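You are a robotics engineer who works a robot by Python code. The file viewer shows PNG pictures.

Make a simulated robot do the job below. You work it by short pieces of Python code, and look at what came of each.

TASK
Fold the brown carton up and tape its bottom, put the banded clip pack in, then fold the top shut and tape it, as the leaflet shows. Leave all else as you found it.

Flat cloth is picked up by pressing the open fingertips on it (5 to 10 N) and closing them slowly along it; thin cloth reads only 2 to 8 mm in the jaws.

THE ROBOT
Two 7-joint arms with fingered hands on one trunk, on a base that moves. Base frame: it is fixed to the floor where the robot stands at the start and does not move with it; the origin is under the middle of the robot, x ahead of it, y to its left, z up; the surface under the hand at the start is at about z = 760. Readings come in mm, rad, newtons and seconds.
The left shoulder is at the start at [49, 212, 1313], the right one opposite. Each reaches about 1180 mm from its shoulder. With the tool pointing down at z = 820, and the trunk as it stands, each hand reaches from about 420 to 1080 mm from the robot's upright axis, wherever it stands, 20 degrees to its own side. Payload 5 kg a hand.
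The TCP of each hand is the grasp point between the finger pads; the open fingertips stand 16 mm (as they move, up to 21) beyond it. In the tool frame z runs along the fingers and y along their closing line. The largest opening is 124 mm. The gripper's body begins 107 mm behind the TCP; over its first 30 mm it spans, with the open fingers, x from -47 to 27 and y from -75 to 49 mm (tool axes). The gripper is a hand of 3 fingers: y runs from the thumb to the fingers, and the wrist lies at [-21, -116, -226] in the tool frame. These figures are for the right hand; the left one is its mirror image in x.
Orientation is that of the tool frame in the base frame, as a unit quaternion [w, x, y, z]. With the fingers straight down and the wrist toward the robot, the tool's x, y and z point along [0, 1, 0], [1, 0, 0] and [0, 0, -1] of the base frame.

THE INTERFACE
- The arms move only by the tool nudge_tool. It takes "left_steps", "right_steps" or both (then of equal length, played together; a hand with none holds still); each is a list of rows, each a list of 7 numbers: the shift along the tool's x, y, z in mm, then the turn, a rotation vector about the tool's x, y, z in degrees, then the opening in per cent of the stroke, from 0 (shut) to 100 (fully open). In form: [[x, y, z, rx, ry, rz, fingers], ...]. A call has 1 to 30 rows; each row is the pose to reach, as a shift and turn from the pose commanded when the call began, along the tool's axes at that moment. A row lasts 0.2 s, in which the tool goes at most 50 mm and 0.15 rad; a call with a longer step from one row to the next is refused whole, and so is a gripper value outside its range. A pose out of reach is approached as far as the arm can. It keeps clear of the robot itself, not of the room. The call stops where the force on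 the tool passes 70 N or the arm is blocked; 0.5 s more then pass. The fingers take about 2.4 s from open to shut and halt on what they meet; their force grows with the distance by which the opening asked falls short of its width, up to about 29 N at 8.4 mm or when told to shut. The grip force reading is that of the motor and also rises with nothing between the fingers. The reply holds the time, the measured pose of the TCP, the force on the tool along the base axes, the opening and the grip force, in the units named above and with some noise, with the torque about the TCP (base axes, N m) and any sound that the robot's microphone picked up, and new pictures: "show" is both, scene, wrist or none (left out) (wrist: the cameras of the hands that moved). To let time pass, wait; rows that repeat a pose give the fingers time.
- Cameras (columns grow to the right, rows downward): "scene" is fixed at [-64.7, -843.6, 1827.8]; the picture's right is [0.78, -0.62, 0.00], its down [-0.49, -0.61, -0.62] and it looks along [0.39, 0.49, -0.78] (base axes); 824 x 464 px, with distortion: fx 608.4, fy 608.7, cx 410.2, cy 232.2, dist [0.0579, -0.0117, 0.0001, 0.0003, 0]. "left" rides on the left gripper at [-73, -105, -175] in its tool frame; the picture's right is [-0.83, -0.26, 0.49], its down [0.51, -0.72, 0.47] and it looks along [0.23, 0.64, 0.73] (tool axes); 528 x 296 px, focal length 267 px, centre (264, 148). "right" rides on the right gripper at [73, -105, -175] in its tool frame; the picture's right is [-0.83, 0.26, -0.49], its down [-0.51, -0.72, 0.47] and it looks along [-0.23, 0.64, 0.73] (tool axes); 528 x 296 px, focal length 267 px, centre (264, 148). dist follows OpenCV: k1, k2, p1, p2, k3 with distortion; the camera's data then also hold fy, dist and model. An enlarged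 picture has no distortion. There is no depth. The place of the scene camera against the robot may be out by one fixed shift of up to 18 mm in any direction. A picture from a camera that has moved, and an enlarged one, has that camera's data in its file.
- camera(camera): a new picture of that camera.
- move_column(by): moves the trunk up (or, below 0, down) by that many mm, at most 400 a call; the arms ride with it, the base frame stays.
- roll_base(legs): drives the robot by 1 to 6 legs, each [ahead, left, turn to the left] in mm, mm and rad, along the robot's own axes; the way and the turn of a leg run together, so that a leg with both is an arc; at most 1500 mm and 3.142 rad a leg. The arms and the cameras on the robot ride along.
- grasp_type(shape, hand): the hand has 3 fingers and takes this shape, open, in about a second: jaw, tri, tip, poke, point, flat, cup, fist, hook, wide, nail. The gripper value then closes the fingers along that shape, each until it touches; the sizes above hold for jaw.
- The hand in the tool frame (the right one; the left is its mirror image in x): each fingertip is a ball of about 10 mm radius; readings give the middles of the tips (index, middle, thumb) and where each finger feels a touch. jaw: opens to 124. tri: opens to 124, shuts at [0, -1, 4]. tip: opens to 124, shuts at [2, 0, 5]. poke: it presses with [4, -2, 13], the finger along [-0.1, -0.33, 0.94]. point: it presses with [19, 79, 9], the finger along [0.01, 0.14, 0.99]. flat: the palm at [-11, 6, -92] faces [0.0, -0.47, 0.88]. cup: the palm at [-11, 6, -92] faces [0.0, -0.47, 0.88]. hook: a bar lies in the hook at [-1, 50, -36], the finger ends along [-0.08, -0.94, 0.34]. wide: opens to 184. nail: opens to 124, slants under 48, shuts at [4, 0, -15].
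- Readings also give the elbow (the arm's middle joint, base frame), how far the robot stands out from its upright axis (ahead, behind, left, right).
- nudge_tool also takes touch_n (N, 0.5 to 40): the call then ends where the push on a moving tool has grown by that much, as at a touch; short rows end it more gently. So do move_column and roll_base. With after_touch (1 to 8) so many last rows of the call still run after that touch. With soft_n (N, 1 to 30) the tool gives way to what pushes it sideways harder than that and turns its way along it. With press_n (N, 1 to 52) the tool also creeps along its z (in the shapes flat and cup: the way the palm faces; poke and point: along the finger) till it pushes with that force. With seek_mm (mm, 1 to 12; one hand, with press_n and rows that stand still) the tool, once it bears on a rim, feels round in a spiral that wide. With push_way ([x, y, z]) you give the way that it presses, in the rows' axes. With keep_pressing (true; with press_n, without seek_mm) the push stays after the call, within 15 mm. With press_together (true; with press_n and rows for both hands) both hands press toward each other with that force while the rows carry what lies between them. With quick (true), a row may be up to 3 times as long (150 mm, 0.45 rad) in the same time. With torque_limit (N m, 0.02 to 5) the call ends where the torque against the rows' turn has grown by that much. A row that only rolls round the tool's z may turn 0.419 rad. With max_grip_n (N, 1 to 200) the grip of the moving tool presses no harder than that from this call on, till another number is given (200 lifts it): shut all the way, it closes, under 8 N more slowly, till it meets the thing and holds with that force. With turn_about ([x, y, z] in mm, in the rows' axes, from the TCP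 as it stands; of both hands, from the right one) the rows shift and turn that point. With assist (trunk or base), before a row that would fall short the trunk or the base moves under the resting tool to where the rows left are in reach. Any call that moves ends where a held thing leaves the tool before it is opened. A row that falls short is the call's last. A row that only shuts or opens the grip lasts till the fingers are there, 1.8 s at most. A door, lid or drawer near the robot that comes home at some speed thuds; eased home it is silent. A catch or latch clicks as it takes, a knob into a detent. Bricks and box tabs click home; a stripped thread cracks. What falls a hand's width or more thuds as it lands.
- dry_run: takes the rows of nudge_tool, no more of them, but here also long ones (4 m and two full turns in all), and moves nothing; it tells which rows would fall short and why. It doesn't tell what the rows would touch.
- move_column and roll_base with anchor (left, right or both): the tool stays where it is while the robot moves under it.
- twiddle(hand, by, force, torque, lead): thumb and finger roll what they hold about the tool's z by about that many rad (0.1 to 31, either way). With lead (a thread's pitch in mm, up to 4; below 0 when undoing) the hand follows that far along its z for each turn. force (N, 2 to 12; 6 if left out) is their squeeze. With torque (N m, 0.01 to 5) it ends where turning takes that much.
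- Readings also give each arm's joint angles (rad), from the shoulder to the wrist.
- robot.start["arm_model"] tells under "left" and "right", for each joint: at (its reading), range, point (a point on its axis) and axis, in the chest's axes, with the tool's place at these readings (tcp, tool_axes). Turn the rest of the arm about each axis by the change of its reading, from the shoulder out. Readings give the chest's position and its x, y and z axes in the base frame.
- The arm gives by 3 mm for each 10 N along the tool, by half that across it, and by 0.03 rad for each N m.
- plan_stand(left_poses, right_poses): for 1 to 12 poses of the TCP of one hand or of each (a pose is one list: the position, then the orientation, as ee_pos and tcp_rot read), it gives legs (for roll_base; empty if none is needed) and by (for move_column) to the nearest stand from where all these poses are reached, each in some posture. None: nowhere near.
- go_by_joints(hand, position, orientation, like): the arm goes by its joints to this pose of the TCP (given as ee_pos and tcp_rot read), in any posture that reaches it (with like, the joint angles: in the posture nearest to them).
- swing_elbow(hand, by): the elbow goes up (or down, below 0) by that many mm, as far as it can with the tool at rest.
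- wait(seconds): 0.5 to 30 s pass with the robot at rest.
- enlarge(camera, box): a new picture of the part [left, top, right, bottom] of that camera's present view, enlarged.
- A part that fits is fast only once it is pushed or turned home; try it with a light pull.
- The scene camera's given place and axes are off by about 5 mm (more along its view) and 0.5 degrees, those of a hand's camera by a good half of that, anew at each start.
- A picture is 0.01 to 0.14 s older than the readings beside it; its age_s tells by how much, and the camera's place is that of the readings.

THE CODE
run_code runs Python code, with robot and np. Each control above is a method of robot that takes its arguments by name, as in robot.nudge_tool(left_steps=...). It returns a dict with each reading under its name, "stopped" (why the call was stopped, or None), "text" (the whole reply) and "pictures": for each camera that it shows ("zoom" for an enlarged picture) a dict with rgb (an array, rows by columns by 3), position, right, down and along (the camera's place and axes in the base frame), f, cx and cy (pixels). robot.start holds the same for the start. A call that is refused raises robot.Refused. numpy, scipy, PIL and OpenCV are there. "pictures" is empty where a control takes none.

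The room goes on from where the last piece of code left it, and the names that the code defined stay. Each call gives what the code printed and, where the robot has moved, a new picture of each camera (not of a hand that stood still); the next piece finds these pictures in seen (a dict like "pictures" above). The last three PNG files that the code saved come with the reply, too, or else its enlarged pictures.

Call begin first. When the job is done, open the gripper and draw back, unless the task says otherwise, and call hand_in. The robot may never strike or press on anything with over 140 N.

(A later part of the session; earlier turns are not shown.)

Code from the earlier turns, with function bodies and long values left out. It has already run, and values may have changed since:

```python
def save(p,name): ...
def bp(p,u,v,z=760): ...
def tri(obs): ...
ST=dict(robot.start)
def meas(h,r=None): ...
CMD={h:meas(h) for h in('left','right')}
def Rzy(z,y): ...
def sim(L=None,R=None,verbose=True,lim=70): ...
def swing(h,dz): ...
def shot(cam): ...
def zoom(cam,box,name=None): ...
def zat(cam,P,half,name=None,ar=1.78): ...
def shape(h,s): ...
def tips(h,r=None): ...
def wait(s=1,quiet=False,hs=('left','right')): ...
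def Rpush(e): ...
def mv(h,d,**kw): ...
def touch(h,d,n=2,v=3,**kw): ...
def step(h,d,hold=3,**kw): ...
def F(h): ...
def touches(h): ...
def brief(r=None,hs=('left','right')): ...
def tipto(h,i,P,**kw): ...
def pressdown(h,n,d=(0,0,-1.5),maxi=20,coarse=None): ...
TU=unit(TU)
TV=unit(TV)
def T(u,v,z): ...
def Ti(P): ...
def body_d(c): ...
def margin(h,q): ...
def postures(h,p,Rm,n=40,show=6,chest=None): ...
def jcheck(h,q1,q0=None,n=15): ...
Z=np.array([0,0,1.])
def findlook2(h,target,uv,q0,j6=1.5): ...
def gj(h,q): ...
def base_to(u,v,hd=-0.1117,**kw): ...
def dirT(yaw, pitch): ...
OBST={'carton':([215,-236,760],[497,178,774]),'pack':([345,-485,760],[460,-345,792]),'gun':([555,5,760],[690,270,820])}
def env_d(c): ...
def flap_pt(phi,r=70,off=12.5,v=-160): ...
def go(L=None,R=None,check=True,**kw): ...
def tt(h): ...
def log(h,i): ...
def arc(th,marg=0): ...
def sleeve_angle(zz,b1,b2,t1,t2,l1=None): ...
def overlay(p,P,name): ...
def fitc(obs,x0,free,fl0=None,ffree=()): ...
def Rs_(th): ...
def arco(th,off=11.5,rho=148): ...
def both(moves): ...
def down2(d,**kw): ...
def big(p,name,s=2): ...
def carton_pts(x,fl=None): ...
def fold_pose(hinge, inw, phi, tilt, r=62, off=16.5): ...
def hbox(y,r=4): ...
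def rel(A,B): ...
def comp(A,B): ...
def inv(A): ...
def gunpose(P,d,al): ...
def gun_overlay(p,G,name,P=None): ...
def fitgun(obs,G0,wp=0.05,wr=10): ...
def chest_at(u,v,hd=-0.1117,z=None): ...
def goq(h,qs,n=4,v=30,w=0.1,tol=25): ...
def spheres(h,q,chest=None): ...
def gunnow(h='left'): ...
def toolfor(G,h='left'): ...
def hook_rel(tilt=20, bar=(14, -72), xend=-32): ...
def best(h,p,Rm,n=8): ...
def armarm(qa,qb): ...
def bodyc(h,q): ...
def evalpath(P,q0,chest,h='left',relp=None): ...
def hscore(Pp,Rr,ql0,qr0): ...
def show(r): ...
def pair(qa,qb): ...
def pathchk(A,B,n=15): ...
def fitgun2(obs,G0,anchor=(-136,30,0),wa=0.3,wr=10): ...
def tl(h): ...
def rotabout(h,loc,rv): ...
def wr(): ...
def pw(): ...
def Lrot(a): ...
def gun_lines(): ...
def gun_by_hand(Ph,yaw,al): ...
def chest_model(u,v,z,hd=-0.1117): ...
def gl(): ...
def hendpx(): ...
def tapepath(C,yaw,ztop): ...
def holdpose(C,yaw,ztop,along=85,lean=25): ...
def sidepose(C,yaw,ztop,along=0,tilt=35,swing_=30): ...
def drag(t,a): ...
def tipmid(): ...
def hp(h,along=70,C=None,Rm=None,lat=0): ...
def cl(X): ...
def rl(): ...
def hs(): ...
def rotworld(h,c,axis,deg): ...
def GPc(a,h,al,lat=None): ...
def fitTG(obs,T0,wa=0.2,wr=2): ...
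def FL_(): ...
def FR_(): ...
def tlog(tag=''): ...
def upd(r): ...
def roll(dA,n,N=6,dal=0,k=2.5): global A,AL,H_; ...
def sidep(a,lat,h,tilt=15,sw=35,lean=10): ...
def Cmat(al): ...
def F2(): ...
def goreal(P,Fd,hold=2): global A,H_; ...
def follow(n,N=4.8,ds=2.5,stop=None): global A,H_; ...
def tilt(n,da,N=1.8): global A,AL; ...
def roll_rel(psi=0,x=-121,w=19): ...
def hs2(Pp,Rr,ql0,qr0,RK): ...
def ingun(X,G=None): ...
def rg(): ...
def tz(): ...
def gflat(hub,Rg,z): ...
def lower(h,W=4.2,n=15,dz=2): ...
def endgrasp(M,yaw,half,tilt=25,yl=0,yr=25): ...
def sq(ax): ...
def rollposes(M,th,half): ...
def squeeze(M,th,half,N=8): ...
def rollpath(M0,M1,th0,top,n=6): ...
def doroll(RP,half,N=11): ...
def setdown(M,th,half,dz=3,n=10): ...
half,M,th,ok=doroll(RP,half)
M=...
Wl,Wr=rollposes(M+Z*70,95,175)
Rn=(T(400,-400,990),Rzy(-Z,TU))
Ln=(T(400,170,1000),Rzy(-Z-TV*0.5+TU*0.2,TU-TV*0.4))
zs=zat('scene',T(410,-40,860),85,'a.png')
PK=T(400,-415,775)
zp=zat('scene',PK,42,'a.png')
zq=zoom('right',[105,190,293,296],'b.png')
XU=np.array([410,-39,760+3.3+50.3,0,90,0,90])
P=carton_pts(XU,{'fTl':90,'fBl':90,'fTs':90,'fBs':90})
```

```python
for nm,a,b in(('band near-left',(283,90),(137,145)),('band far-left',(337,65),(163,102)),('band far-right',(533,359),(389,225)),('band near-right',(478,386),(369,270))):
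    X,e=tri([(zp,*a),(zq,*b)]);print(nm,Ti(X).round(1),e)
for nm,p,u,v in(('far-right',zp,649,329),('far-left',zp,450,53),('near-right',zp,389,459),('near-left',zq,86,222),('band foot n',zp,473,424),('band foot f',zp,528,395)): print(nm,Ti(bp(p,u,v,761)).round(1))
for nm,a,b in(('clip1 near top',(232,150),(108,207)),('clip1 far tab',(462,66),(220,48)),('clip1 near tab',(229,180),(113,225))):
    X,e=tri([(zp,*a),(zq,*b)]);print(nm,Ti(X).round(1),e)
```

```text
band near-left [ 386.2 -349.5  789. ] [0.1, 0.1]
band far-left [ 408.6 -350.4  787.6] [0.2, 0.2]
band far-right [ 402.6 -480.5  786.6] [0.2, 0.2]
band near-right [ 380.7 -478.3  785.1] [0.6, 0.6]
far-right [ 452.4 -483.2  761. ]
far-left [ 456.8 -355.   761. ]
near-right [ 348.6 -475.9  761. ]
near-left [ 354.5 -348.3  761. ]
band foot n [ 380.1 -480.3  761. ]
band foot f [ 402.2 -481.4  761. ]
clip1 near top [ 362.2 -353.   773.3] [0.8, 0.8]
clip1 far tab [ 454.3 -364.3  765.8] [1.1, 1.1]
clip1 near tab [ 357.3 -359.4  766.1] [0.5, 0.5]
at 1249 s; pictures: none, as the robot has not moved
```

```python
PKc=T(398,-415,0);Rk=Rzy(-Z,dirT(90-2.6,0))
shape('right','wide');go(R=(None,None,82),hold=1,quiet=True)
OBST.pop('pack')
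Ws=[(PKc+Z*900,Rzy(-Z,dirT(50,0))),(PKc+Z*835,Rk)]
Win=[(PKc+Z*1010,Rk),(T(422,-30,1010),Rzy(-Z,TV)),(T(422,-30,790),Rzy(-Z,TV))]
ob=OBST.pop('carton');sim(R=Ws+[(PKc+Z*782,Rk)]+Win,L=(CMD['left'][0]+TV*0.1,),lim=80);OBST['carton']=ob
go(R=Ws,v=25,w=0.1,hold=2,quiet=True);print(ST['right_width'],Ti(tips('right')).round(1))
zp=zat('scene',PK+Z*20,50,'a.png')
```

```text
left rows 54 err 0.1 q [ 0.38  0.66 -0.12  1.87  1.06 -0.98  0.09] elbow [ -98.  434. 1013.] {}
right rows 54 err 0.0 q [ 1.02  0.31 -1.13  1.14  1.45 -1.07 -1.03] elbow [  49. -419. 1089.] {'table': (14, 'tip', 18), 'gun': (28, 'tip', 19)}
arm-arm (85, 'tip', 'tip', 44)
150.7 [[ 390.8 -328.6  839.7]
 [ 415.6 -329.3  836.8]
 [ 391.9 -499.9  840.3]]
at 1256 s; pictures: scene, right, a.png
```

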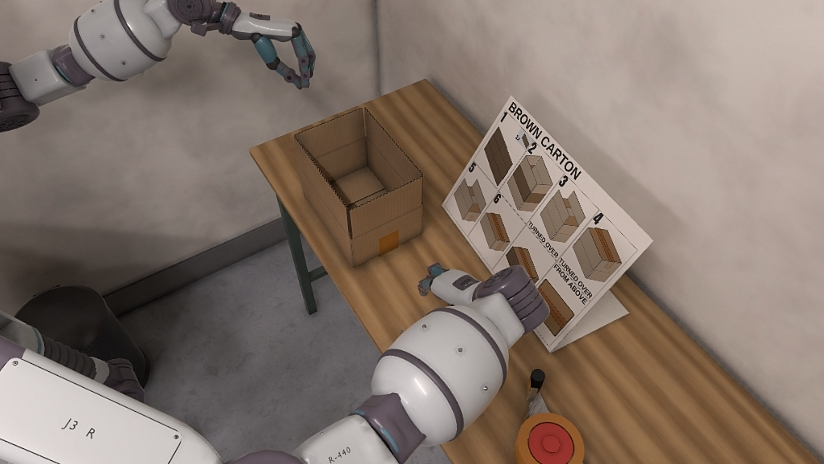

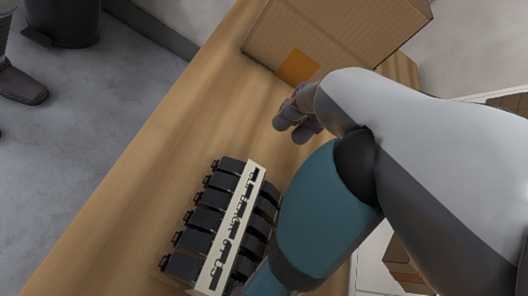

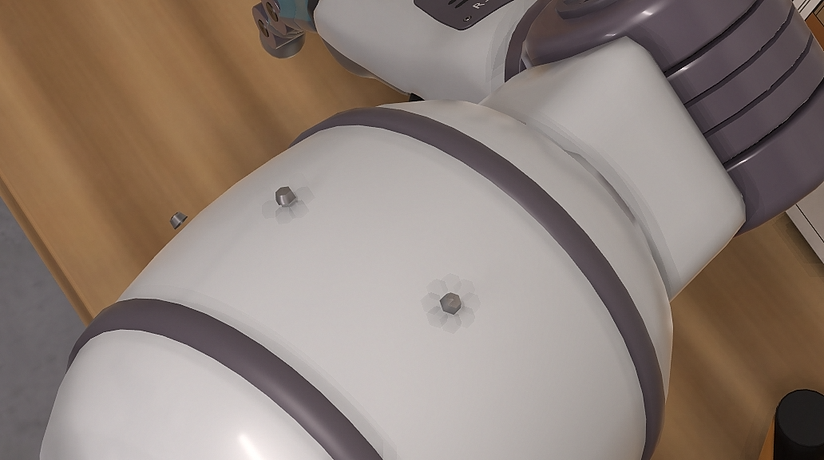

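```python
def rt(h='right'): print('w',ST[h+'_width'],'g',ST[h+'_grip_force'],'F',Ti(F(h)).round(1),'T',ST[h+'_wrist_torque'],'tips',Ti(tips(h)).round().tolist(),'touch',[None if t is None else Ti(t).round().tolist() for t in(touches(h) or [])])
go(R=(PKc-TU*1.5+Z*781,Rk),v=8,touch_n=3,hold=2,quiet=True);rt()
go(R=(None,None,72),hold=2,quiet=True);rt()
go(R=(None,None,0),hold=4,max_grip_n=20,quiet=True);rt()
step('right',Z*10,v=4,hold=3);rt()
zq=zoom('right',[130,110,400,262],'a.png')
```

```text
STOPPED: stopped in row 8 (right hand): the force on the tool changed by as much as was asked; the commanded pose now lies on the row's line, as far along as t
right p [ 346.3 -455.3  786.3] z [-0. -0. -1.] y [ 0.15  0.99 -0.  ] F [ 0.1 -0.1  1.1] T [0.0, -0.02, 0.03] w 150.8 g 0.0 err [-1.5  1.3  5.3] touch None
w 150.8 g 0.0 F [ 0.1 -0.1  1.1] T [0.0, -0.02, 0.03] tips [[390.0, -329.0, 791.0], [414.0, -328.0, 790.0], [391.0, -500.0, 792.0]] touch []
w 132.8 g 0.2 F [-0.4  0.2  0.5] T [-0.01, 0.01, 0.02] tips [[390.0, -337.0, 784.0], [413.0, -339.0, 784.0], [392.0, -491.0, 787.0]] touch []
w 0.0 g 20.6 F [-0.1  0.1  0.1] T [-0.01, 0.03, 0.01] tips [[386.0, -409.0, 782.0], [410.0, -412.0, 783.0], [396.0, -420.0, 784.0]] touch []
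w 0.0 g 20.1 F [0.  0.1 0.2] T [0.0, -0.02, 0.02] tips [[386.0, -407.0, 792.0], [410.0, -411.0, 792.0], [395.0, -419.0, 793.0]] touch []
at 1267 s; pictures: scene, right, a.png
```

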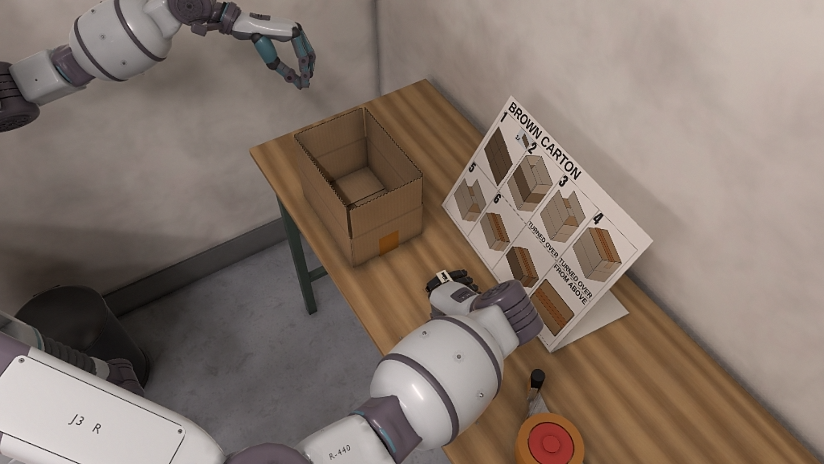

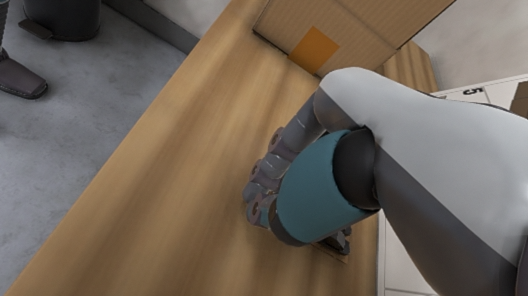

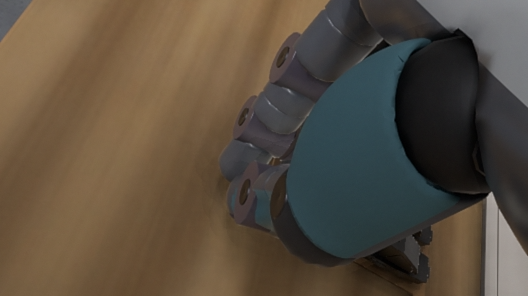

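```python
step('right',Z*40,v=8,hold=0);go(R=(T(330,-540,930),Rzy(-Z,dirT(50,0))),v=25,hold=1,quiet=True,max_grip_n=200)
zp=zat('scene',T(450,-390,775),60,'a.png');pr=shot('right');save(pr,'b.png')
```

```text
at 1271 s; pictures: scene, right, a.png, b.png
```

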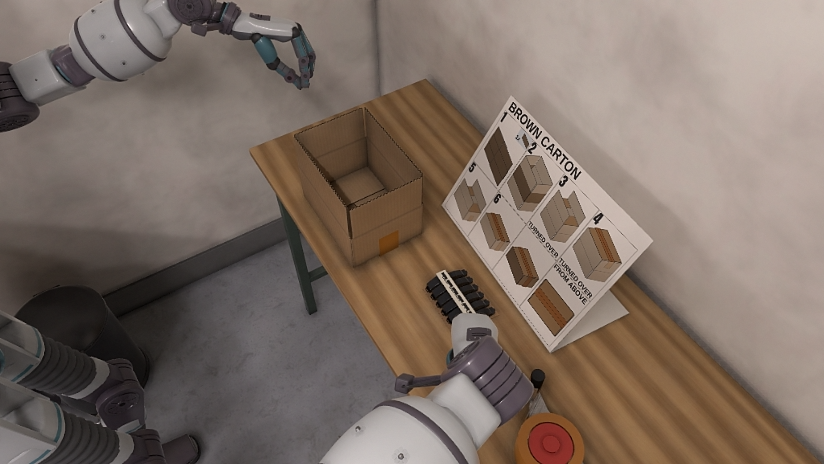

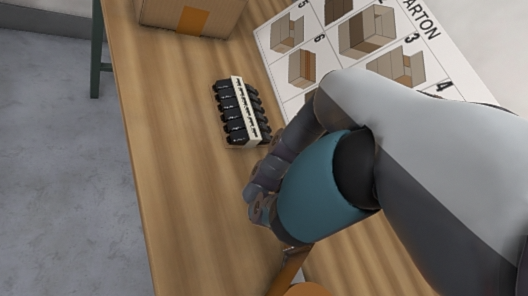

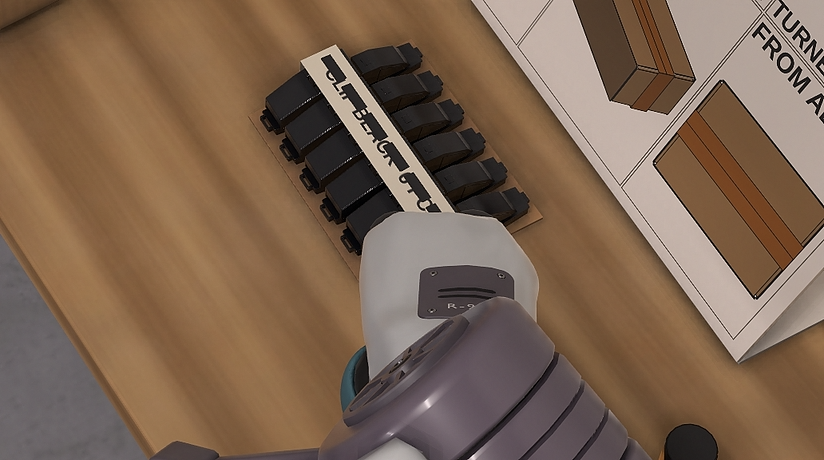

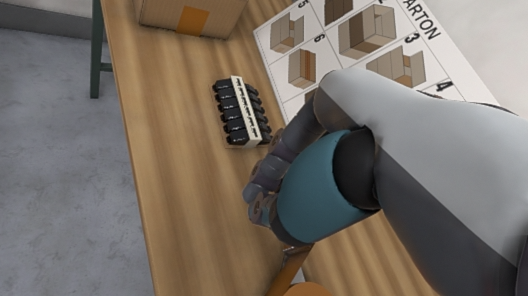

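```python
zq=zoom('right',[170,65,330,155],'a.png');zp=zat('scene',T(465,-360,775),40,'b.png')
```

```text
at 1271 s; pictures: a.png, b.png
```

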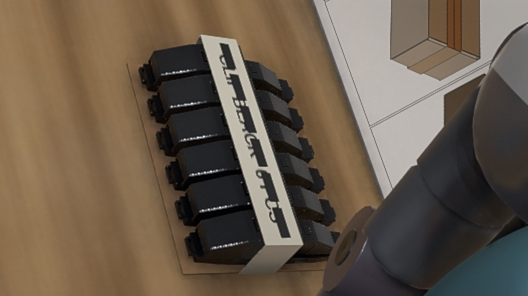

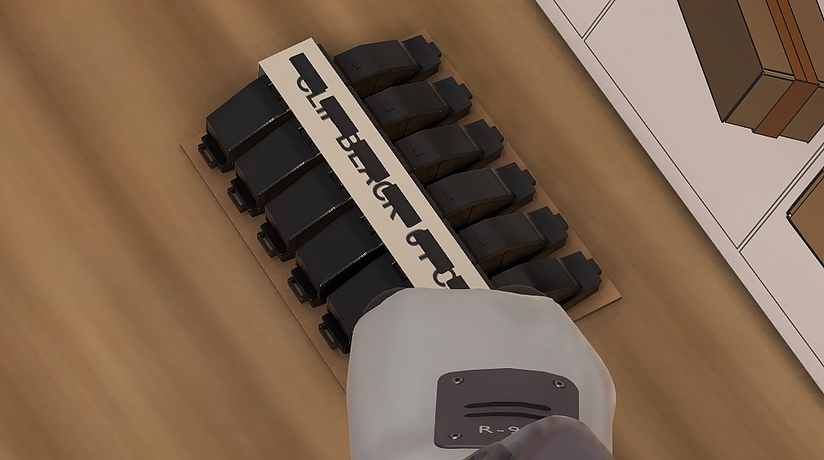

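```python
for nm,a,b in(('band near-left',(259,62),(200,35)),('band far-left',(310,38),(233,40))):
    X,e=tri([(zp,*a),(zq,*b)]);print(nm,Ti(X).round(1),e)
for nm,p,u,v,z in(('band nr',zq,265,245,787),('band fr',zq,303,244,787),('near-left',zp,180,146,761),('far-left',zp,427,29,761),('far-right',zp,622,297,761),('near-right',zq,183,274,761),('near-left',zq,127,63,761)): print(nm,Ti(bp(p,u,v,z)).round(1))
```

```text
band near-left [ 451.9 -280.   792.2] [0.4, 0.4]
band far-left [ 473.7 -279.8  790.3] [0.2, 0.2]
band nr [ 448.6 -406.8  787. ]
band fr [ 471.2 -407.7  787. ]
near-left [ 420.1 -278.1  761. ]
far-left [ 525.2 -282.6  761. ]
far-right [ 517.7 -411.8  761. ]
near-right [ 415.1 -406.   761. ]
near-left [ 422.5 -276.2  761. ]
at 1271 s; pictures: none, as the robot has not moved
```

```python
PKc=T(470,-344,0);eP=dirT(90-2.6,0);nP=dirT(-2.6,0)
Rk=Rzy(-Z,dirT(70,0))
go(R=(PKc+Z*860,Rk),v=25,quiet=True)
def probe(P,z0=812,zmin=777):
    go(R=(P+Z*z0,Rk),v=15,quiet=True,hold=1);z=z0
    while z>zmin:
        z-=2;go(R=(P+Z*z,Rk),hold=2,quiet=True)
        if F('right')[2]>1.0: break
    print(Ti(P)[:2].round(),'tcp z',round(meas('right')[0][2],1),'F',Ti(F('right')).round(1),'tips',Ti(tips('right')).round().tolist());go(R=(P+Z*z0,Rk),v=15,quiet=True)
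probe(PKc-nP*10);probe(PKc+nP*42)
```

```text
[ 460. -344.] tcp z 805.8 F [-0.2 -0.3  2.4] tips [[455.0, -335.0, 801.0], [475.0, -348.0, 802.0], [461.0, -349.0, 803.0]]
[ 512. -346.] tcp z 790.5 F [0.5 0.2 2.1] tips [[506.0, -337.0, 785.0], [527.0, -350.0, 787.0], [511.0, -351.0, 788.0]]
at 1288 s; pictures: scene, right
```

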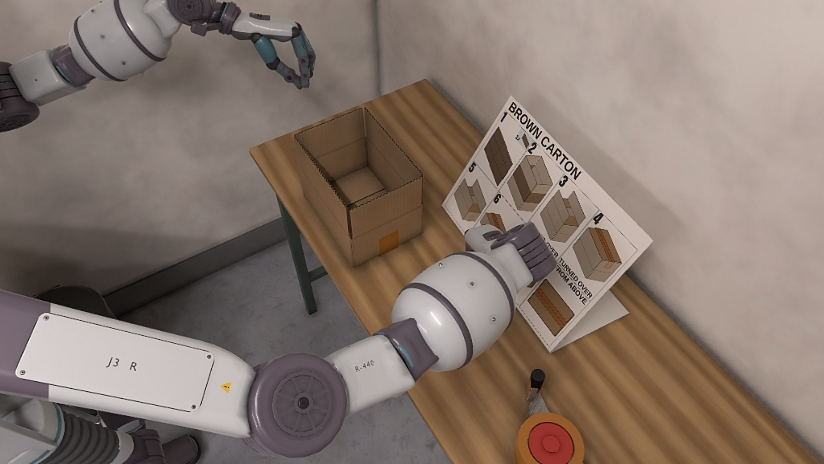

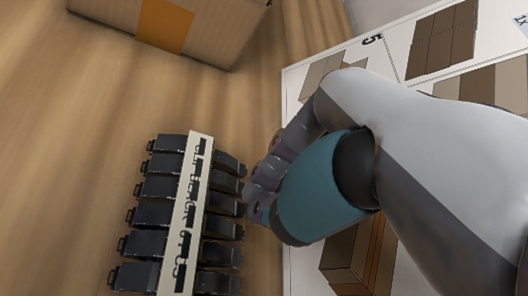

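```python
go(R=(PKc+Z*860,Rk),v=20,quiet=True)
Rk=Rzy(-Z,eP);BC=T(461,-343.5,0)   # band centre
go(R=(BC-nP*3+Z*840,Rk,80),v=20,hold=5,quiet=True);rt()
zq=zoom('right',[130,130,400,282],'a.png')
for z in(800,790,784,780):
    go(R=(BC-nP*3+Z*z,Rk),v=8,hold=2,quiet=True);rt()
    if F('right')[2]>2: break
zq=zoom('right',[130,100,400,252],'b.png')
```

```text
w 98.8 g 0.0 F [-0.3 -0.  -0.2] T [-0.02, -0.02, 0.01] tips [[452.0, -282.0, 836.0], [477.0, -283.0, 836.0], [455.0, -402.0, 837.0]] touch []
w 148.7 g 0.0 F [ 0.   0.2 -0.3] T [-0.01, 0.02, 0.0] tips [[455.0, -260.0, 805.0], [479.0, -260.0, 804.0], [456.0, -427.0, 806.0]] touch []
w 148.7 g 0.0 F [-0.4 -0.  -0. ] T [0.02, 0.02, -0.02] tips [[454.0, -260.0, 794.0], [478.0, -260.0, 793.0], [455.0, -427.0, 796.0]] touch []
w 148.7 g 0.1 F [-0.3  0.  -0.4] T [0.0, -0.01, 0.0] tips [[454.0, -261.0, 787.0], [478.0, -261.0, 786.0], [456.0, -427.0, 788.0]] touch []
w 148.7 g 0.1 F [-0.3  0.1 -0.5] T [0.0, 0.0, 0.01] tips [[455.0, -260.0, 784.0], [480.0, -260.0, 783.0], [457.0, -427.0, 786.0]] touch []
at 1296 s; pictures: scene, right, a.png, b.png
```

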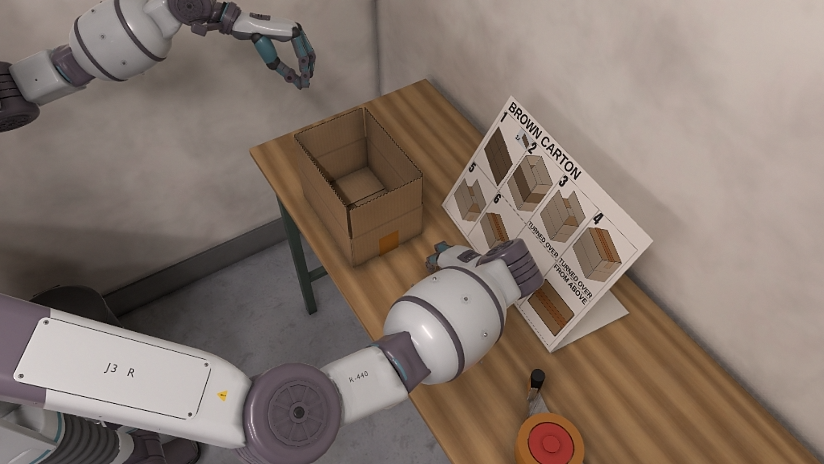

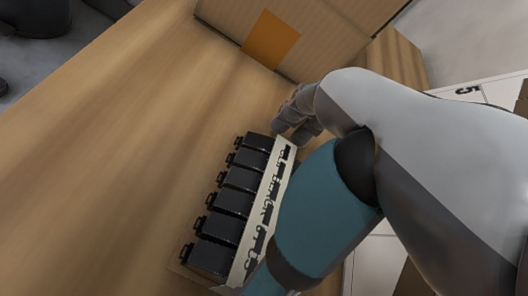

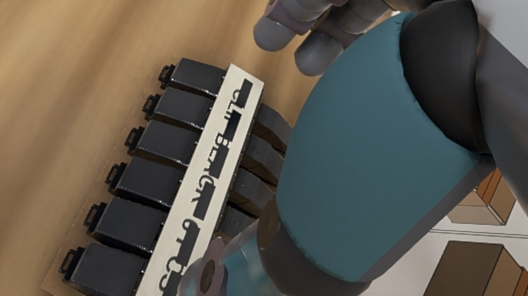

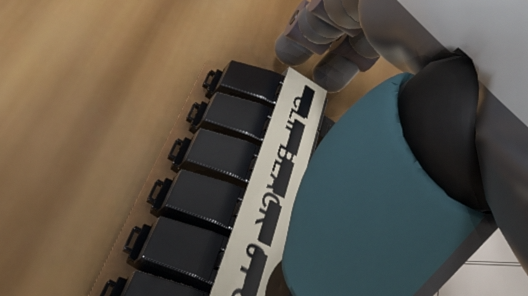

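```python
step('right',-nP*1.5,hold=1)
for g in(73,70,67.5):
    go(R=(None,None,g),hold=3,quiet=True,max_grip_n=10);rt()
    if ST['right_grip_force']>5: break
zq=zoom('right',[130,100,400,252],'b.png')
```

```text
w 133.9 g 0.1 F [-0.  -0.  -0.1] T [0.0, -0.02, -0.02] tips [[454.0, -265.0, 778.0], [478.0, -267.0, 778.0], [455.0, -419.0, 780.0]] touch []
w 117.9 g 3.3 F [ 0.  -0.2  0.8] T [0.21, -0.05, 0.03] tips [[450.0, -268.0, 779.0], [476.0, -270.0, 779.0], [453.0, -417.0, 780.0]] touch [[451.0, -279.0, 790.0], None, [454.0, -405.0, 790.0]]
w 128.3 g 5.0 F [-0.   0.6  3.2] T [0.22, 0.01, -0.04] tips [[452.0, -268.0, 779.0], [477.0, -268.0, 780.0], [454.0, -417.0, 781.0]] touch [[451.0, -280.0, 790.0], None, [454.0, -407.0, 791.0]]
at 1301 s; pictures: scene, right, b.png
```

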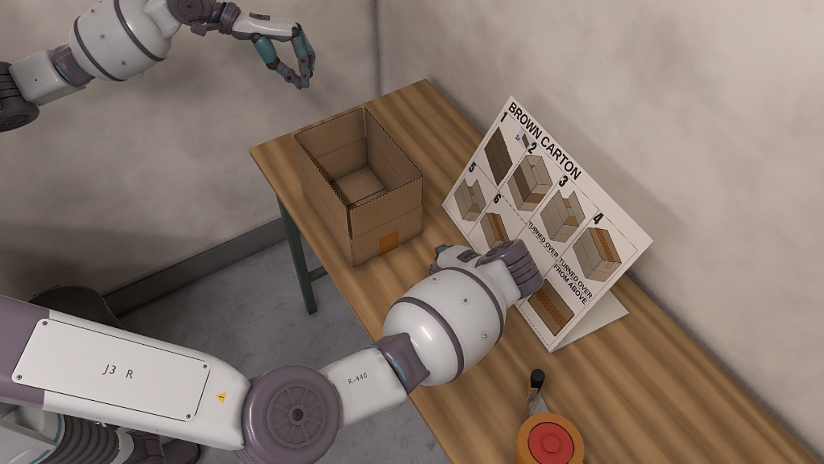

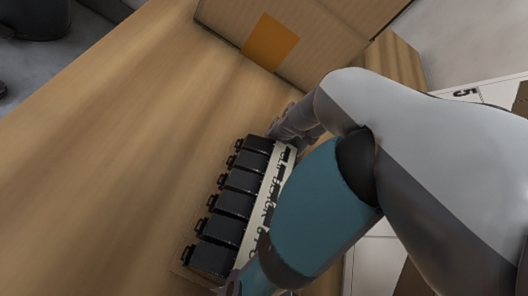

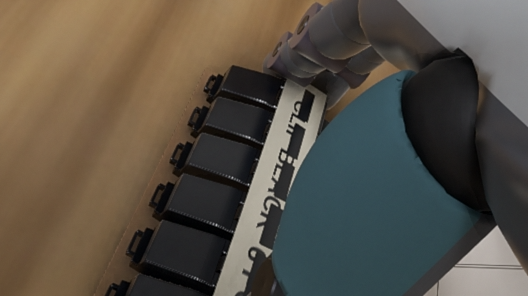

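```python
for i in range(3):
    r=step('right',Z*3,hold=3);rt()
    if r['stopped']: break
zq=zoom('right',[130,100,400,252],'b.png')
```

```text
w 128.2 g 9.6 F [-0.2 -0.   1. ] T [0.04, -0.04, 0.01] tips [[451.0, -271.0, 779.0], [476.0, -273.0, 780.0], [454.0, -420.0, 782.0]] touch [[451.0, -282.0, 788.0], None, [453.0, -409.0, 792.0]]
w 117.9 g 5.4 F [ 0.1  0.1 -0.9] T [0.0, 0.0, 0.02] tips [[451.0, -268.0, 783.0], [476.0, -272.0, 782.0], [454.0, -413.0, 784.0]] touch [[450.0, -278.0, 793.0], [475.0, -279.0, 782.0], [453.0, -404.0, 794.0]]
w 125.5 g 2.7 F [-0.1 -0.2  0.5] T [0.1, 0.01, 0.0] tips [[453.0, -270.0, 783.0], [477.0, -271.0, 784.0], [454.0, -416.0, 786.0]] touch [[454.0, -279.0, 790.0], None, [456.0, -406.0, 789.0]]
at 1305 s; pictures: scene, right, b.png
```

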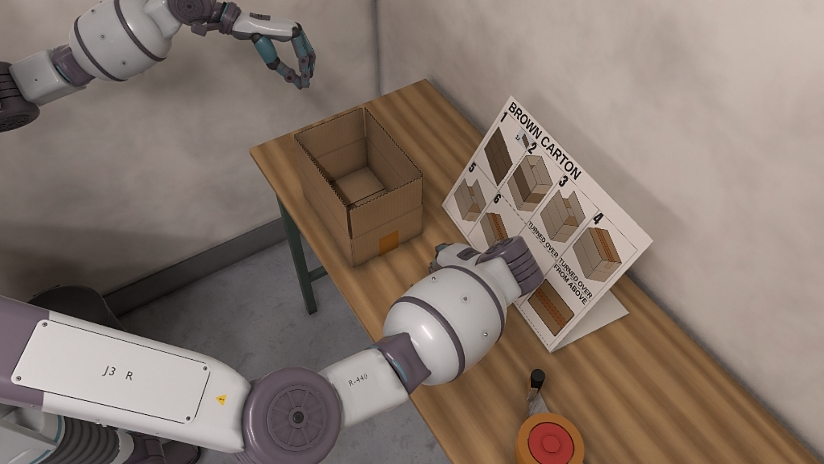

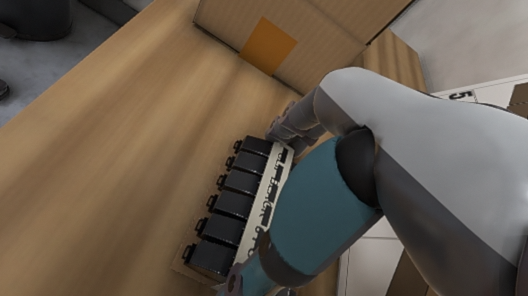

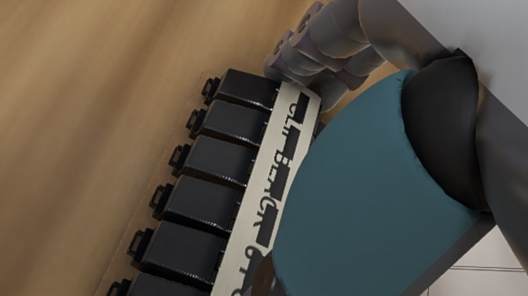

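```python
go(R=(None,None,74),hold=2,quiet=True);go(R=(BC-nP*1+Z*779,Rk),v=4,hold=1,quiet=True);go(R=(None,None,68.5),hold=3,quiet=True);rt()
for i in range(3):
    r=step('right',-TU*18,v=4,hold=1)
rt();go(R=(None,None,79),hold=3,quiet=True,max_grip_n=200)
step('right',Z*60,v=12,hold=0)
go(R=(T(385,-370,900),Rzy(-Z,dirT(10,0))),v=25,hold=1,quiet=True);shape('right','jaw')
zq=zat('right',T(415,-344,775),55,'a.png');zp=zat('scene',T(415,-344,775),40,'b.png')
```

```text
w 127.5 g 5.2 F [0.1 0.7 2. ] T [0.27, 0.0, -0.06] tips [[456.0, -267.0, 779.0], [481.0, -270.0, 776.0], [458.0, -419.0, 780.0]] touch [[455.0, -281.0, 790.0], None, [458.0, -408.0, 791.0]]
w 127.8 g 5.9 F [ 1.  -0.4  3.4] T [0.23, 0.02, -0.1] tips [[403.0, -268.0, 779.0], [427.0, -271.0, 777.0], [403.0, -417.0, 779.0]] touch [[401.0, -279.0, 789.0], None, [405.0, -407.0, 791.0]]
at 1321 s; pictures: scene, right, a.png, b.png
```

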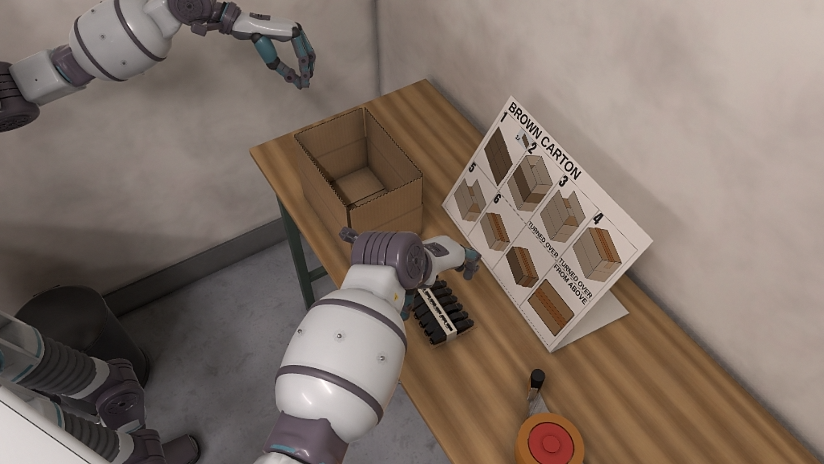

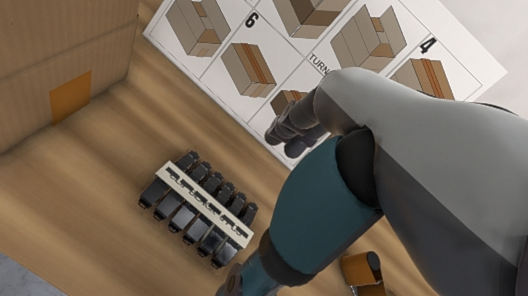

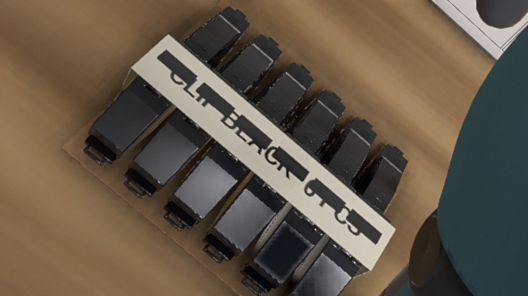

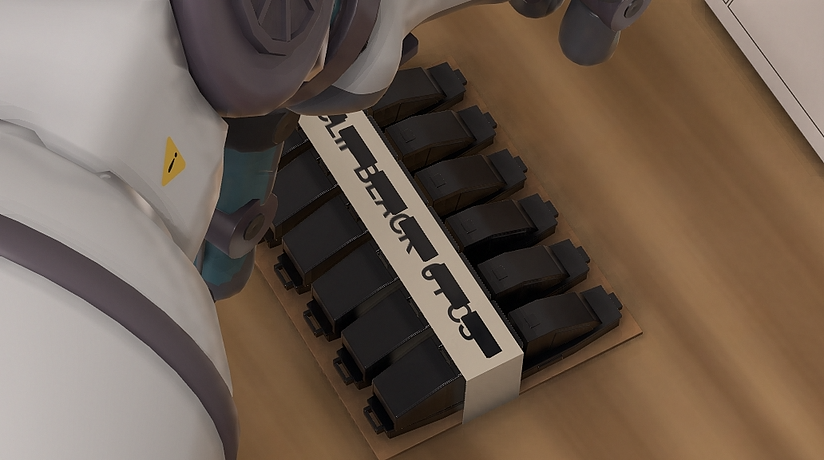

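```python
for nm,p,u,v,z in(('far-right',zp,642,333,761),('near-right',zp,379,459,761),('far-left',zp,447,57,761),('near-left',zq,62,148,761),('band nl',zq,133,68,790),('band fl',zq,168,35,790),('band fr',zq,396,229,790),('band nr',zq,370,271,790)): print(nm,Ti(bp(p,u,v,z)).round(1))
for nm,a,b in(('far tab6',(619,301),(398,149)),('far tab1',(463,75),(240,11)),('far tab3',(522,163),(306,68)),('near tab3',(283,276),(172,223)),('near tab4',(309,321),(210,258))):
    X,e=tri([(zp,*a),(zq,*b)]);print(nm,Ti(X).round(1),e)
```

```text
far-right [ 464.7 -411.8  761. ]
near-right [ 361.6 -404.6  761. ]
far-left [ 471.  -281.8  761. ]
near-left [ 369.7 -277.5  761. ]
band nl [ 401.6 -279.3  790. ]
band fl [ 422.8 -280.1  790. ]
band fr [ 415.1 -409.6  790. ]
band nr [ 392.9 -407.8  790. ]
far tab6 [ 463.5 -399.3  765.3] [0.0, 0.0]
far tab1 [ 469.5 -294.1  766.3] [0.2, 0.2]
far tab3 [ 465.7 -337.   768.3] [0.2, 0.2]
near tab3 [ 369.6 -331.   766.8] [0.2, 0.2]
near tab4 [ 366.8 -351.7  769. ] [0.5, 0.5]
at 1321 s; pictures: none, as the robot has not moved
```

```python
Rk=Rzy(-Z,dirT(-3,0));PKc=T(417,-342,0)
sim(R=[(PKc+Z*830,Rk),(PKc+Z*777,Rk)],lim=70)
go(R=(PKc+Z*830,Rk),v=20,hold=1,quiet=True);go(R=(PKc+Z*786,Rk),v=8,hold=2,quiet=True);rt()
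z=786
while z>772:
    z-=1.5;go(R=(PKc+Z*z,Rk),hold=2,quiet=True)
    if F('right')[2]>1.5: break
print(z);rt()
zq=zoom('right',[130,100,400,252],'b.png')
```

```text
right rows 7 err 0.0 q [ 0.67  0.74 -0.87  1.62  0.4  -1.01  0.85] elbow [-133. -586. 1064.] {'table': (2, 'tip', 6), 'leaf': (63, 'tip', 6)}
w 116.3 g 0.0 F [ 0.3  0.  -0.2] T [-0.02, -0.01, 0.01] tips [[490.0, -338.0, 782.0], [489.0, -361.0, 782.0], [347.0, -337.0, 782.0]] touch []
774.0
w 116.3 g 0.1 F [-0.1 -0.4  1.5] T [-0.04, -0.16, -0.04] tips [[489.0, -337.0, 771.0], [488.0, -360.0, 770.0], [345.0, -337.0, 771.0]] touch [None, [492.0, -357.0, 759.0], None]
at 1333 s; pictures: scene, right, b.png
```

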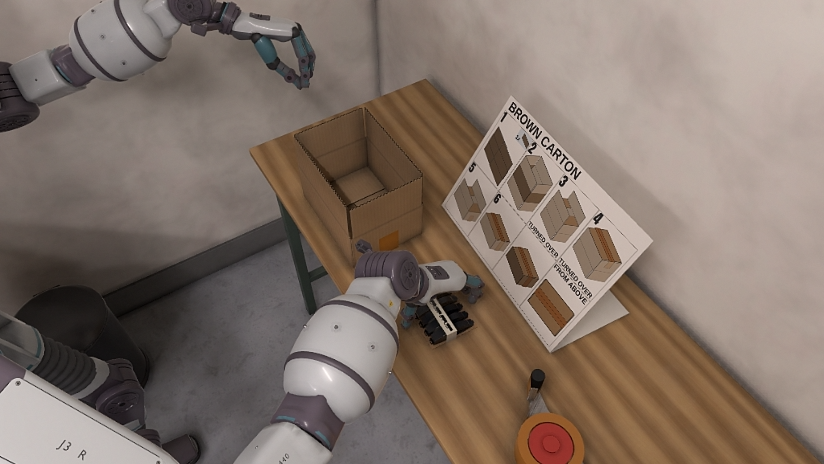

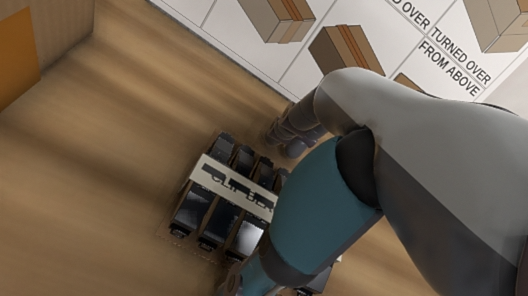

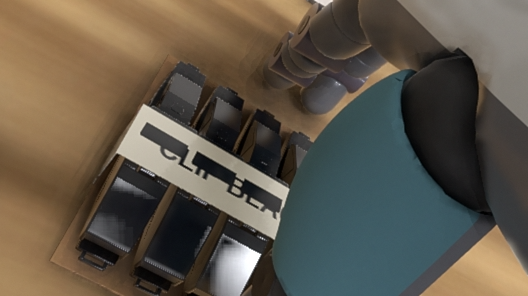

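```python
go(R=(PKc+Z*775.7,Rk),hold=1,quiet=True)
for g in(86,80,76,72):
    go(R=(None,None,g),hold=3,quiet=True,max_grip_n=12);rt()
    if ST['right_grip_force']>9: break
zq=zoom('right',[130,100,400,252],'b.png')
```

```text
w 107.1 g 0.1 F [ 0.  -0.1  0.3] T [-0.01, 0.01, -0.02] tips [[482.0, -338.0, 771.0], [481.0, -361.0, 770.0], [355.0, -339.0, 772.0]] touch []
w 98.6 g 0.0 F [-0.1  0.3  0.4] T [-0.01, -0.01, -0.03] tips [[478.0, -337.0, 771.0], [478.0, -361.0, 770.0], [359.0, -339.0, 771.0]] touch [None, [479.0, -355.0, 760.0], None]
w 92.5 g 0.9 F [0.3 0.  0.9] T [0.02, -0.04, -0.01] tips [[476.0, -337.0, 771.0], [476.0, -361.0, 771.0], [362.0, -339.0, 772.0]] touch [[468.0, -337.0, 768.0], None, [371.0, -340.0, 769.0]]
w 93.7 g 4.7 F [-0.   0.1  1.2] T [0.03, 0.05, 0.01] tips [[474.0, -336.0, 771.0], [475.0, -359.0, 771.0], [361.0, -339.0, 771.0]] touch [[467.0, -337.0, 768.0], [466.0, -359.0, 767.0], [369.0, -339.0, 768.0]]
at 1341 s; pictures: scene, right, b.png
```

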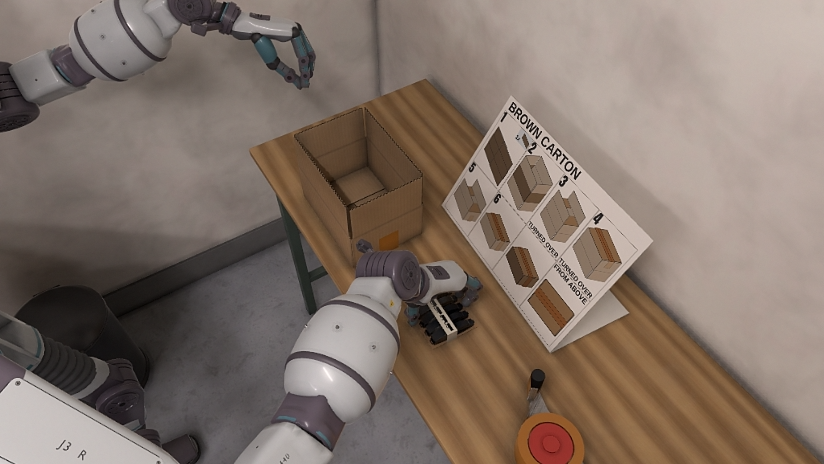

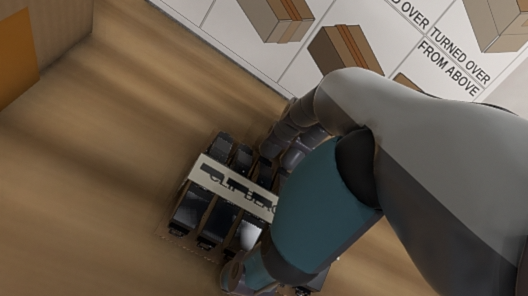

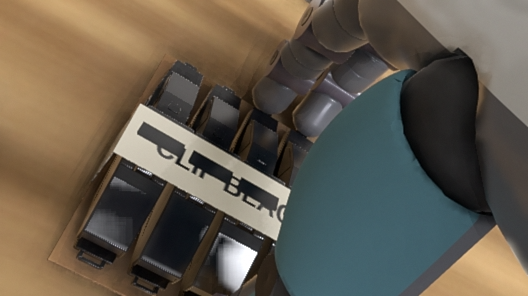

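```python
go(R=(None,None,64),hold=3,quiet=True);rt()
def tt_(): print(ST['right_width'],ST['right_grip_force'],Ti(F('right')).round(1),ST['right_wrist_torque'],ST.get('right_touch'),ST.get('heard'))
for i in range(3):
    r=step('right',Z*4,v=2,hold=3);tt_()
    if r['stopped']: break
wait(2,quiet=True);tt_()
zq=zoom('right',[130,100,400,252],'b.png')
```

```text
w 93.8 g 5.6 F [-0.4 -0.4  1.6] T [0.0, 0.03, 0.04] tips [[473.0, -336.0, 771.0], [475.0, -359.0, 771.0], [361.0, -339.0, 771.0]] touch [[467.0, -336.0, 768.0], [465.0, -359.0, 768.0], [369.0, -339.0, 767.0]]
84.9 5.6 [-0.4 -0.1  2.2] [0.0, -0.11, -0.05] [[7.8, 47.6, 11.9], [-15.3, 49.3, 13.3], [1.2, -45.4, 7.7]] None
76.6 1.3 [-1.  -0.   2.4] [-0.09, -0.09, 0.04] [[8.2, 41.9, 12.1], [-14.7, 48.9, 16.4], [-0.6, -41.0, 7.3]] None
STOPPED: stopped in row 5 (right hand): the held thing left the tool; the commanded pose is now the measured one
right p [ 377.5 -386.9  788. ] z [ 0.  0. -1.] y [ 0.99 -0.16  0.  ] F [-0.03  0.33 -0.02] T [0.02, -0.01, 0.02] w 78.7 g 0.1 err [ 1.2 -0.5  0.3] touch None
78.7 0.1 [-0.1  0.3 -0. ] [0.02, -0.01, 0.02] None None
78.7 0.1 [ 0.1  0.  -0.1] [0.0, 0.01, 0.01] None None
at 1348 s; pictures: scene, right, b.png
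```

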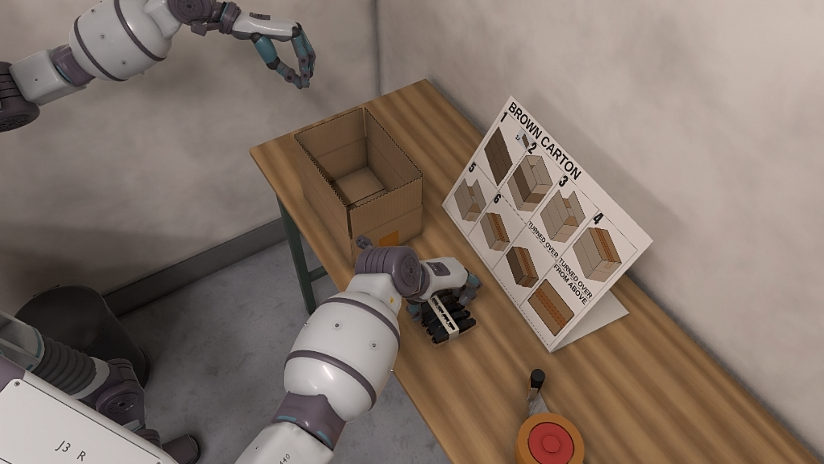

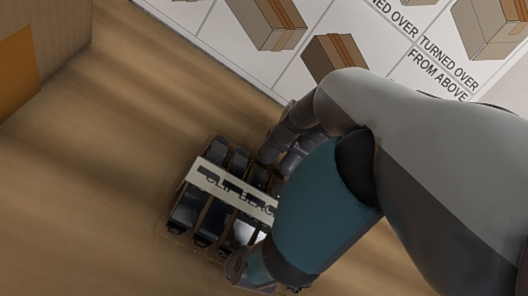

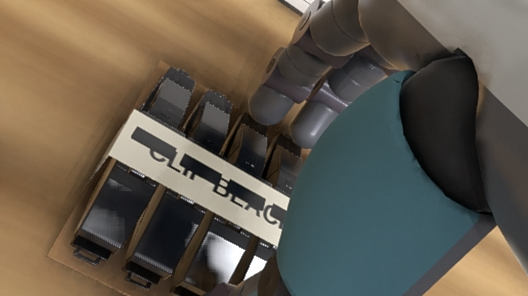

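```python
go(R=(None,None,95),hold=2,quiet=True)
go(R=(PKc+TU*1.5+Z*776,Rk),v=4,hold=1,quiet=True)
go(R=(None,None,80),hold=2,quiet=True);go(R=(None,None,73),hold=3,quiet=True,max_grip_n=6);rt()
Ws=[(T(418-40*t,-342-50*t,776),Rzy(-Z,dirT(-3+93*t,0))) for t in(.33,.67,1)]
sim(R=Ws+[(T(300,-392,776),Ws[-1][1])],lim=70)
for W in Ws:
    r=go(R=W,v=6,w=0.06,hold=1,quiet=True);rt()
    if r['stopped']: break
zq=zoom('right',[100,100,400,268],'b.png')
```

```text
w 94.5 g 5.2 F [ 0.3 -0.3  0.8] T [0.0, -0.02, -0.02] tips [[476.0, -335.0, 772.0], [475.0, -361.0, 772.0], [363.0, -339.0, 772.0]] touch [[469.0, -336.0, 768.0], [467.0, -360.0, 768.0], [371.0, -339.0, 769.0]]
right rows 22 err 0.0 q [ 0.84  0.94 -1.09  1.46  1.78 -1.05 -1.39] elbow [-140. -652. 1149.] {'table': (0, 'tip', 0)}
w 93.5 g 4.7 F [ 0.4 -0.5  4. ] T [0.08, -0.02, -0.08] tips [[452.0, -322.0, 772.0], [464.0, -345.0, 772.0], [357.0, -382.0, 774.0]] touch [[447.0, -325.0, 767.0], [457.0, -348.0, 767.0], [364.0, -379.0, 769.0]]
w 95.0 g 4.8 F [0.9 1.2 4.4] T [-0.02, -0.01, -0.08] tips [[413.0, -321.0, 773.0], [436.0, -334.0, 773.0], [366.0, -422.0, 773.0]] touch [[411.0, -327.0, 769.0], [431.0, -340.0, 768.0], [368.0, -415.0, 770.0]]
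w 94.0 g 4.5 F [0.5 0.4 3.5] T [0.13, 0.01, -0.06] tips [[369.0, -333.0, 773.0], [395.0, -333.0, 774.0], [379.0, -443.0, 773.0]] touch [[371.0, -339.0, 767.0], [394.0, -340.0, 767.0], [379.0, -435.0, 769.0]]
at 1361 s; pictures: scene, right, b.png
```

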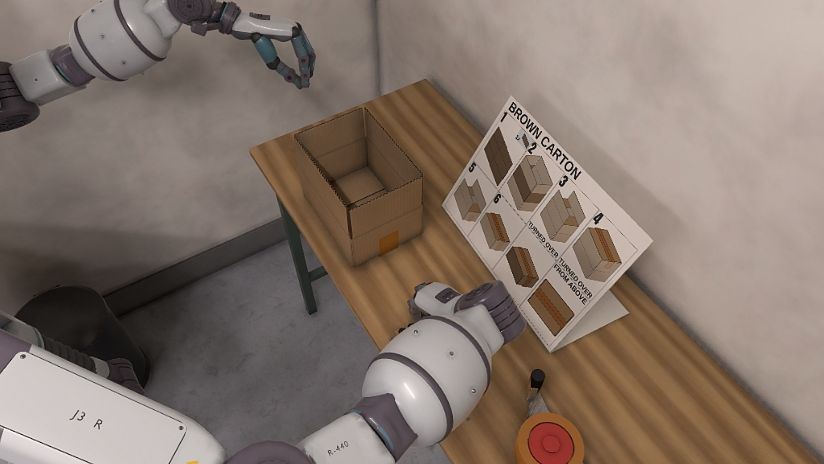

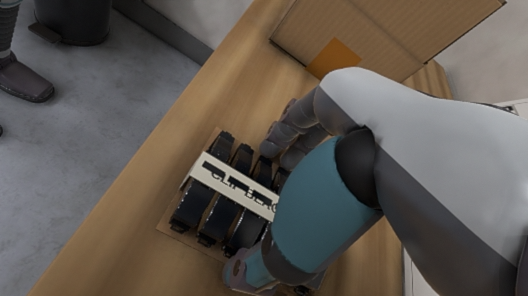

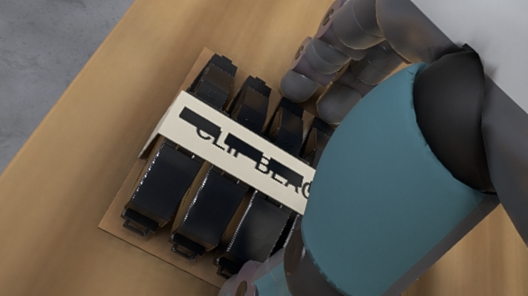

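```python
c1,c2=Ti(bp(zq,205,47,761)),Ti(bp(zq,99,227,761));e1,e2=Ti(bp(zq,135,0,760)),Ti(bp(zq,0,178,760));print(c1.round(1),c2.round(1),e1.round(1),e2.round(1))
du=(c1[0]+c2[0])/2-((e1[0]+e2[0])/2-42);print(du)
p0=CMD['right'][0]
for t in(.5,.8,1):
    r=go(R=(p0-TU*du*t,),v=5,hold=1,quiet=True);rt()
    if r['stopped']: break
zq=zoom('right',[100,100,400,268],'b.png')
```

```text
[ 319.  -335.1  761. ] [ 317.1 -437.9  761. ] [ 277.4 -331.7  760. ] [ 278.1 -436.9  760. ]
82.30016139194845
w 92.8 g 3.2 F [1.2 0.8 6. ] T [0.1, -0.01, 0.0] tips [[330.0, -335.0, 774.0], [354.0, -334.0, 774.0], [339.0, -446.0, 775.0]] touch [[331.0, -340.0, 769.0], [353.0, -341.0, 769.0], [339.0, -438.0, 770.0]]
w 89.3 g 1.3 F [ 0.  -0.1  1.7] T [0.05, -0.03, 0.01] tips [[305.0, -335.0, 773.0], [330.0, -335.0, 772.0], [313.0, -448.0, 775.0]] touch [[305.0, -342.0, 768.0], [329.0, -342.0, 768.0], [313.0, -439.0, 769.0]]
w 90.3 g 4.6 F [ 0.2 -0.4  1.7] T [0.09, -0.02, -0.02] tips [[287.0, -335.0, 773.0], [312.0, -336.0, 774.0], [295.0, -448.0, 775.0]] touch [[287.0, -343.0, 768.0], [312.0, -342.0, 768.0], [296.0, -439.0, 770.0]]
at 1366 s; pictures: scene, right, b.png
```

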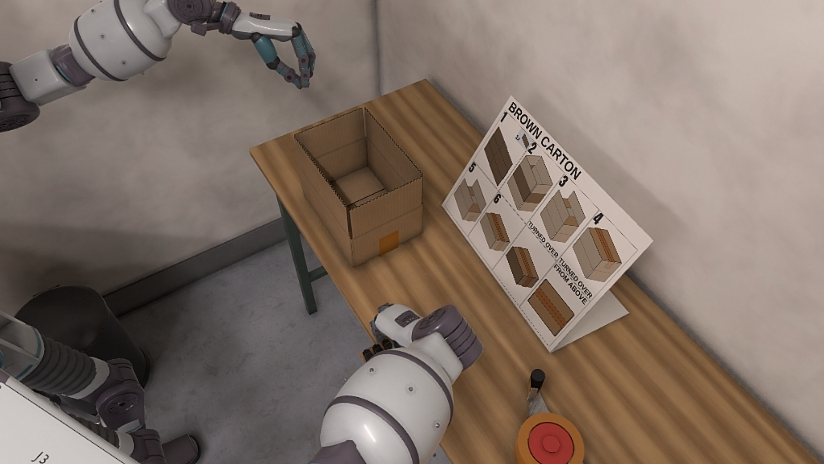

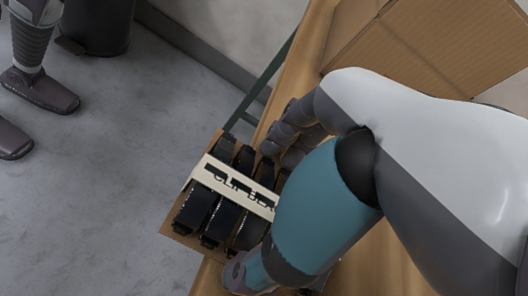

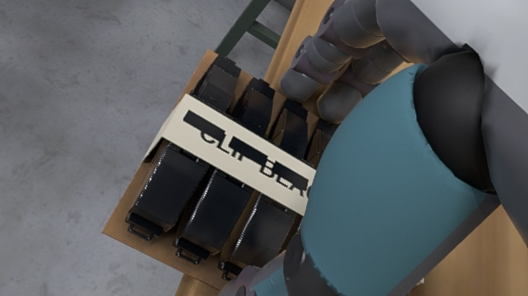

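```python
go(R=(CMD['right'][0]+Z*0.5,None,95),hold=3,quiet=True,max_grip_n=200);step('right',Z*50,v=8,hold=0)
zq=zoom('right',[100,128,400,296],'b.png')
Rpin=Rzy(TU,-Z);PP=T(262,-394,775)
qs=postures('right',PP,Rpin,n=30)
print(ST['right_joint angles'])
```

```text
[-0.17, 0.56, -0.29, 1.94, -0.16, -0.66, -2.4] margin 0.57 elbow [-423. -496.  974.] env 285 body 109
[-0.07, 0.75, -0.5, 1.94, -0.29, -0.71, -2.07] margin 0.57 elbow [-384. -568. 1014.] env 285 body 136
[0.58, 1.05, -1.41, 1.94, -0.44, -0.91, -1.38] margin 0.57 elbow [-230. -670. 1132.] env 285 body 153
[1.3, 0.92, -2.33, 1.94, -0.43, -1.1, -0.9] margin 0.23 elbow [ -72. -656. 1226.] env 285 body 153
[0.07, 0.88, -0.74, 1.94, 2.78, 0.77, 1.33] margin 0.09 elbow [-340. -616. 1052.] env 285 body 153
[-0.22, 0.25, -0.02, 1.94, 0.09, -0.65, -2.97] margin 0.03 elbow [-447. -363.  928.] env 285 body 60
[0.852, 0.998, -1.049, 1.566, 1.772, -1.087, -1.306]
at 1370 s; pictures: scene, right, b.png
```

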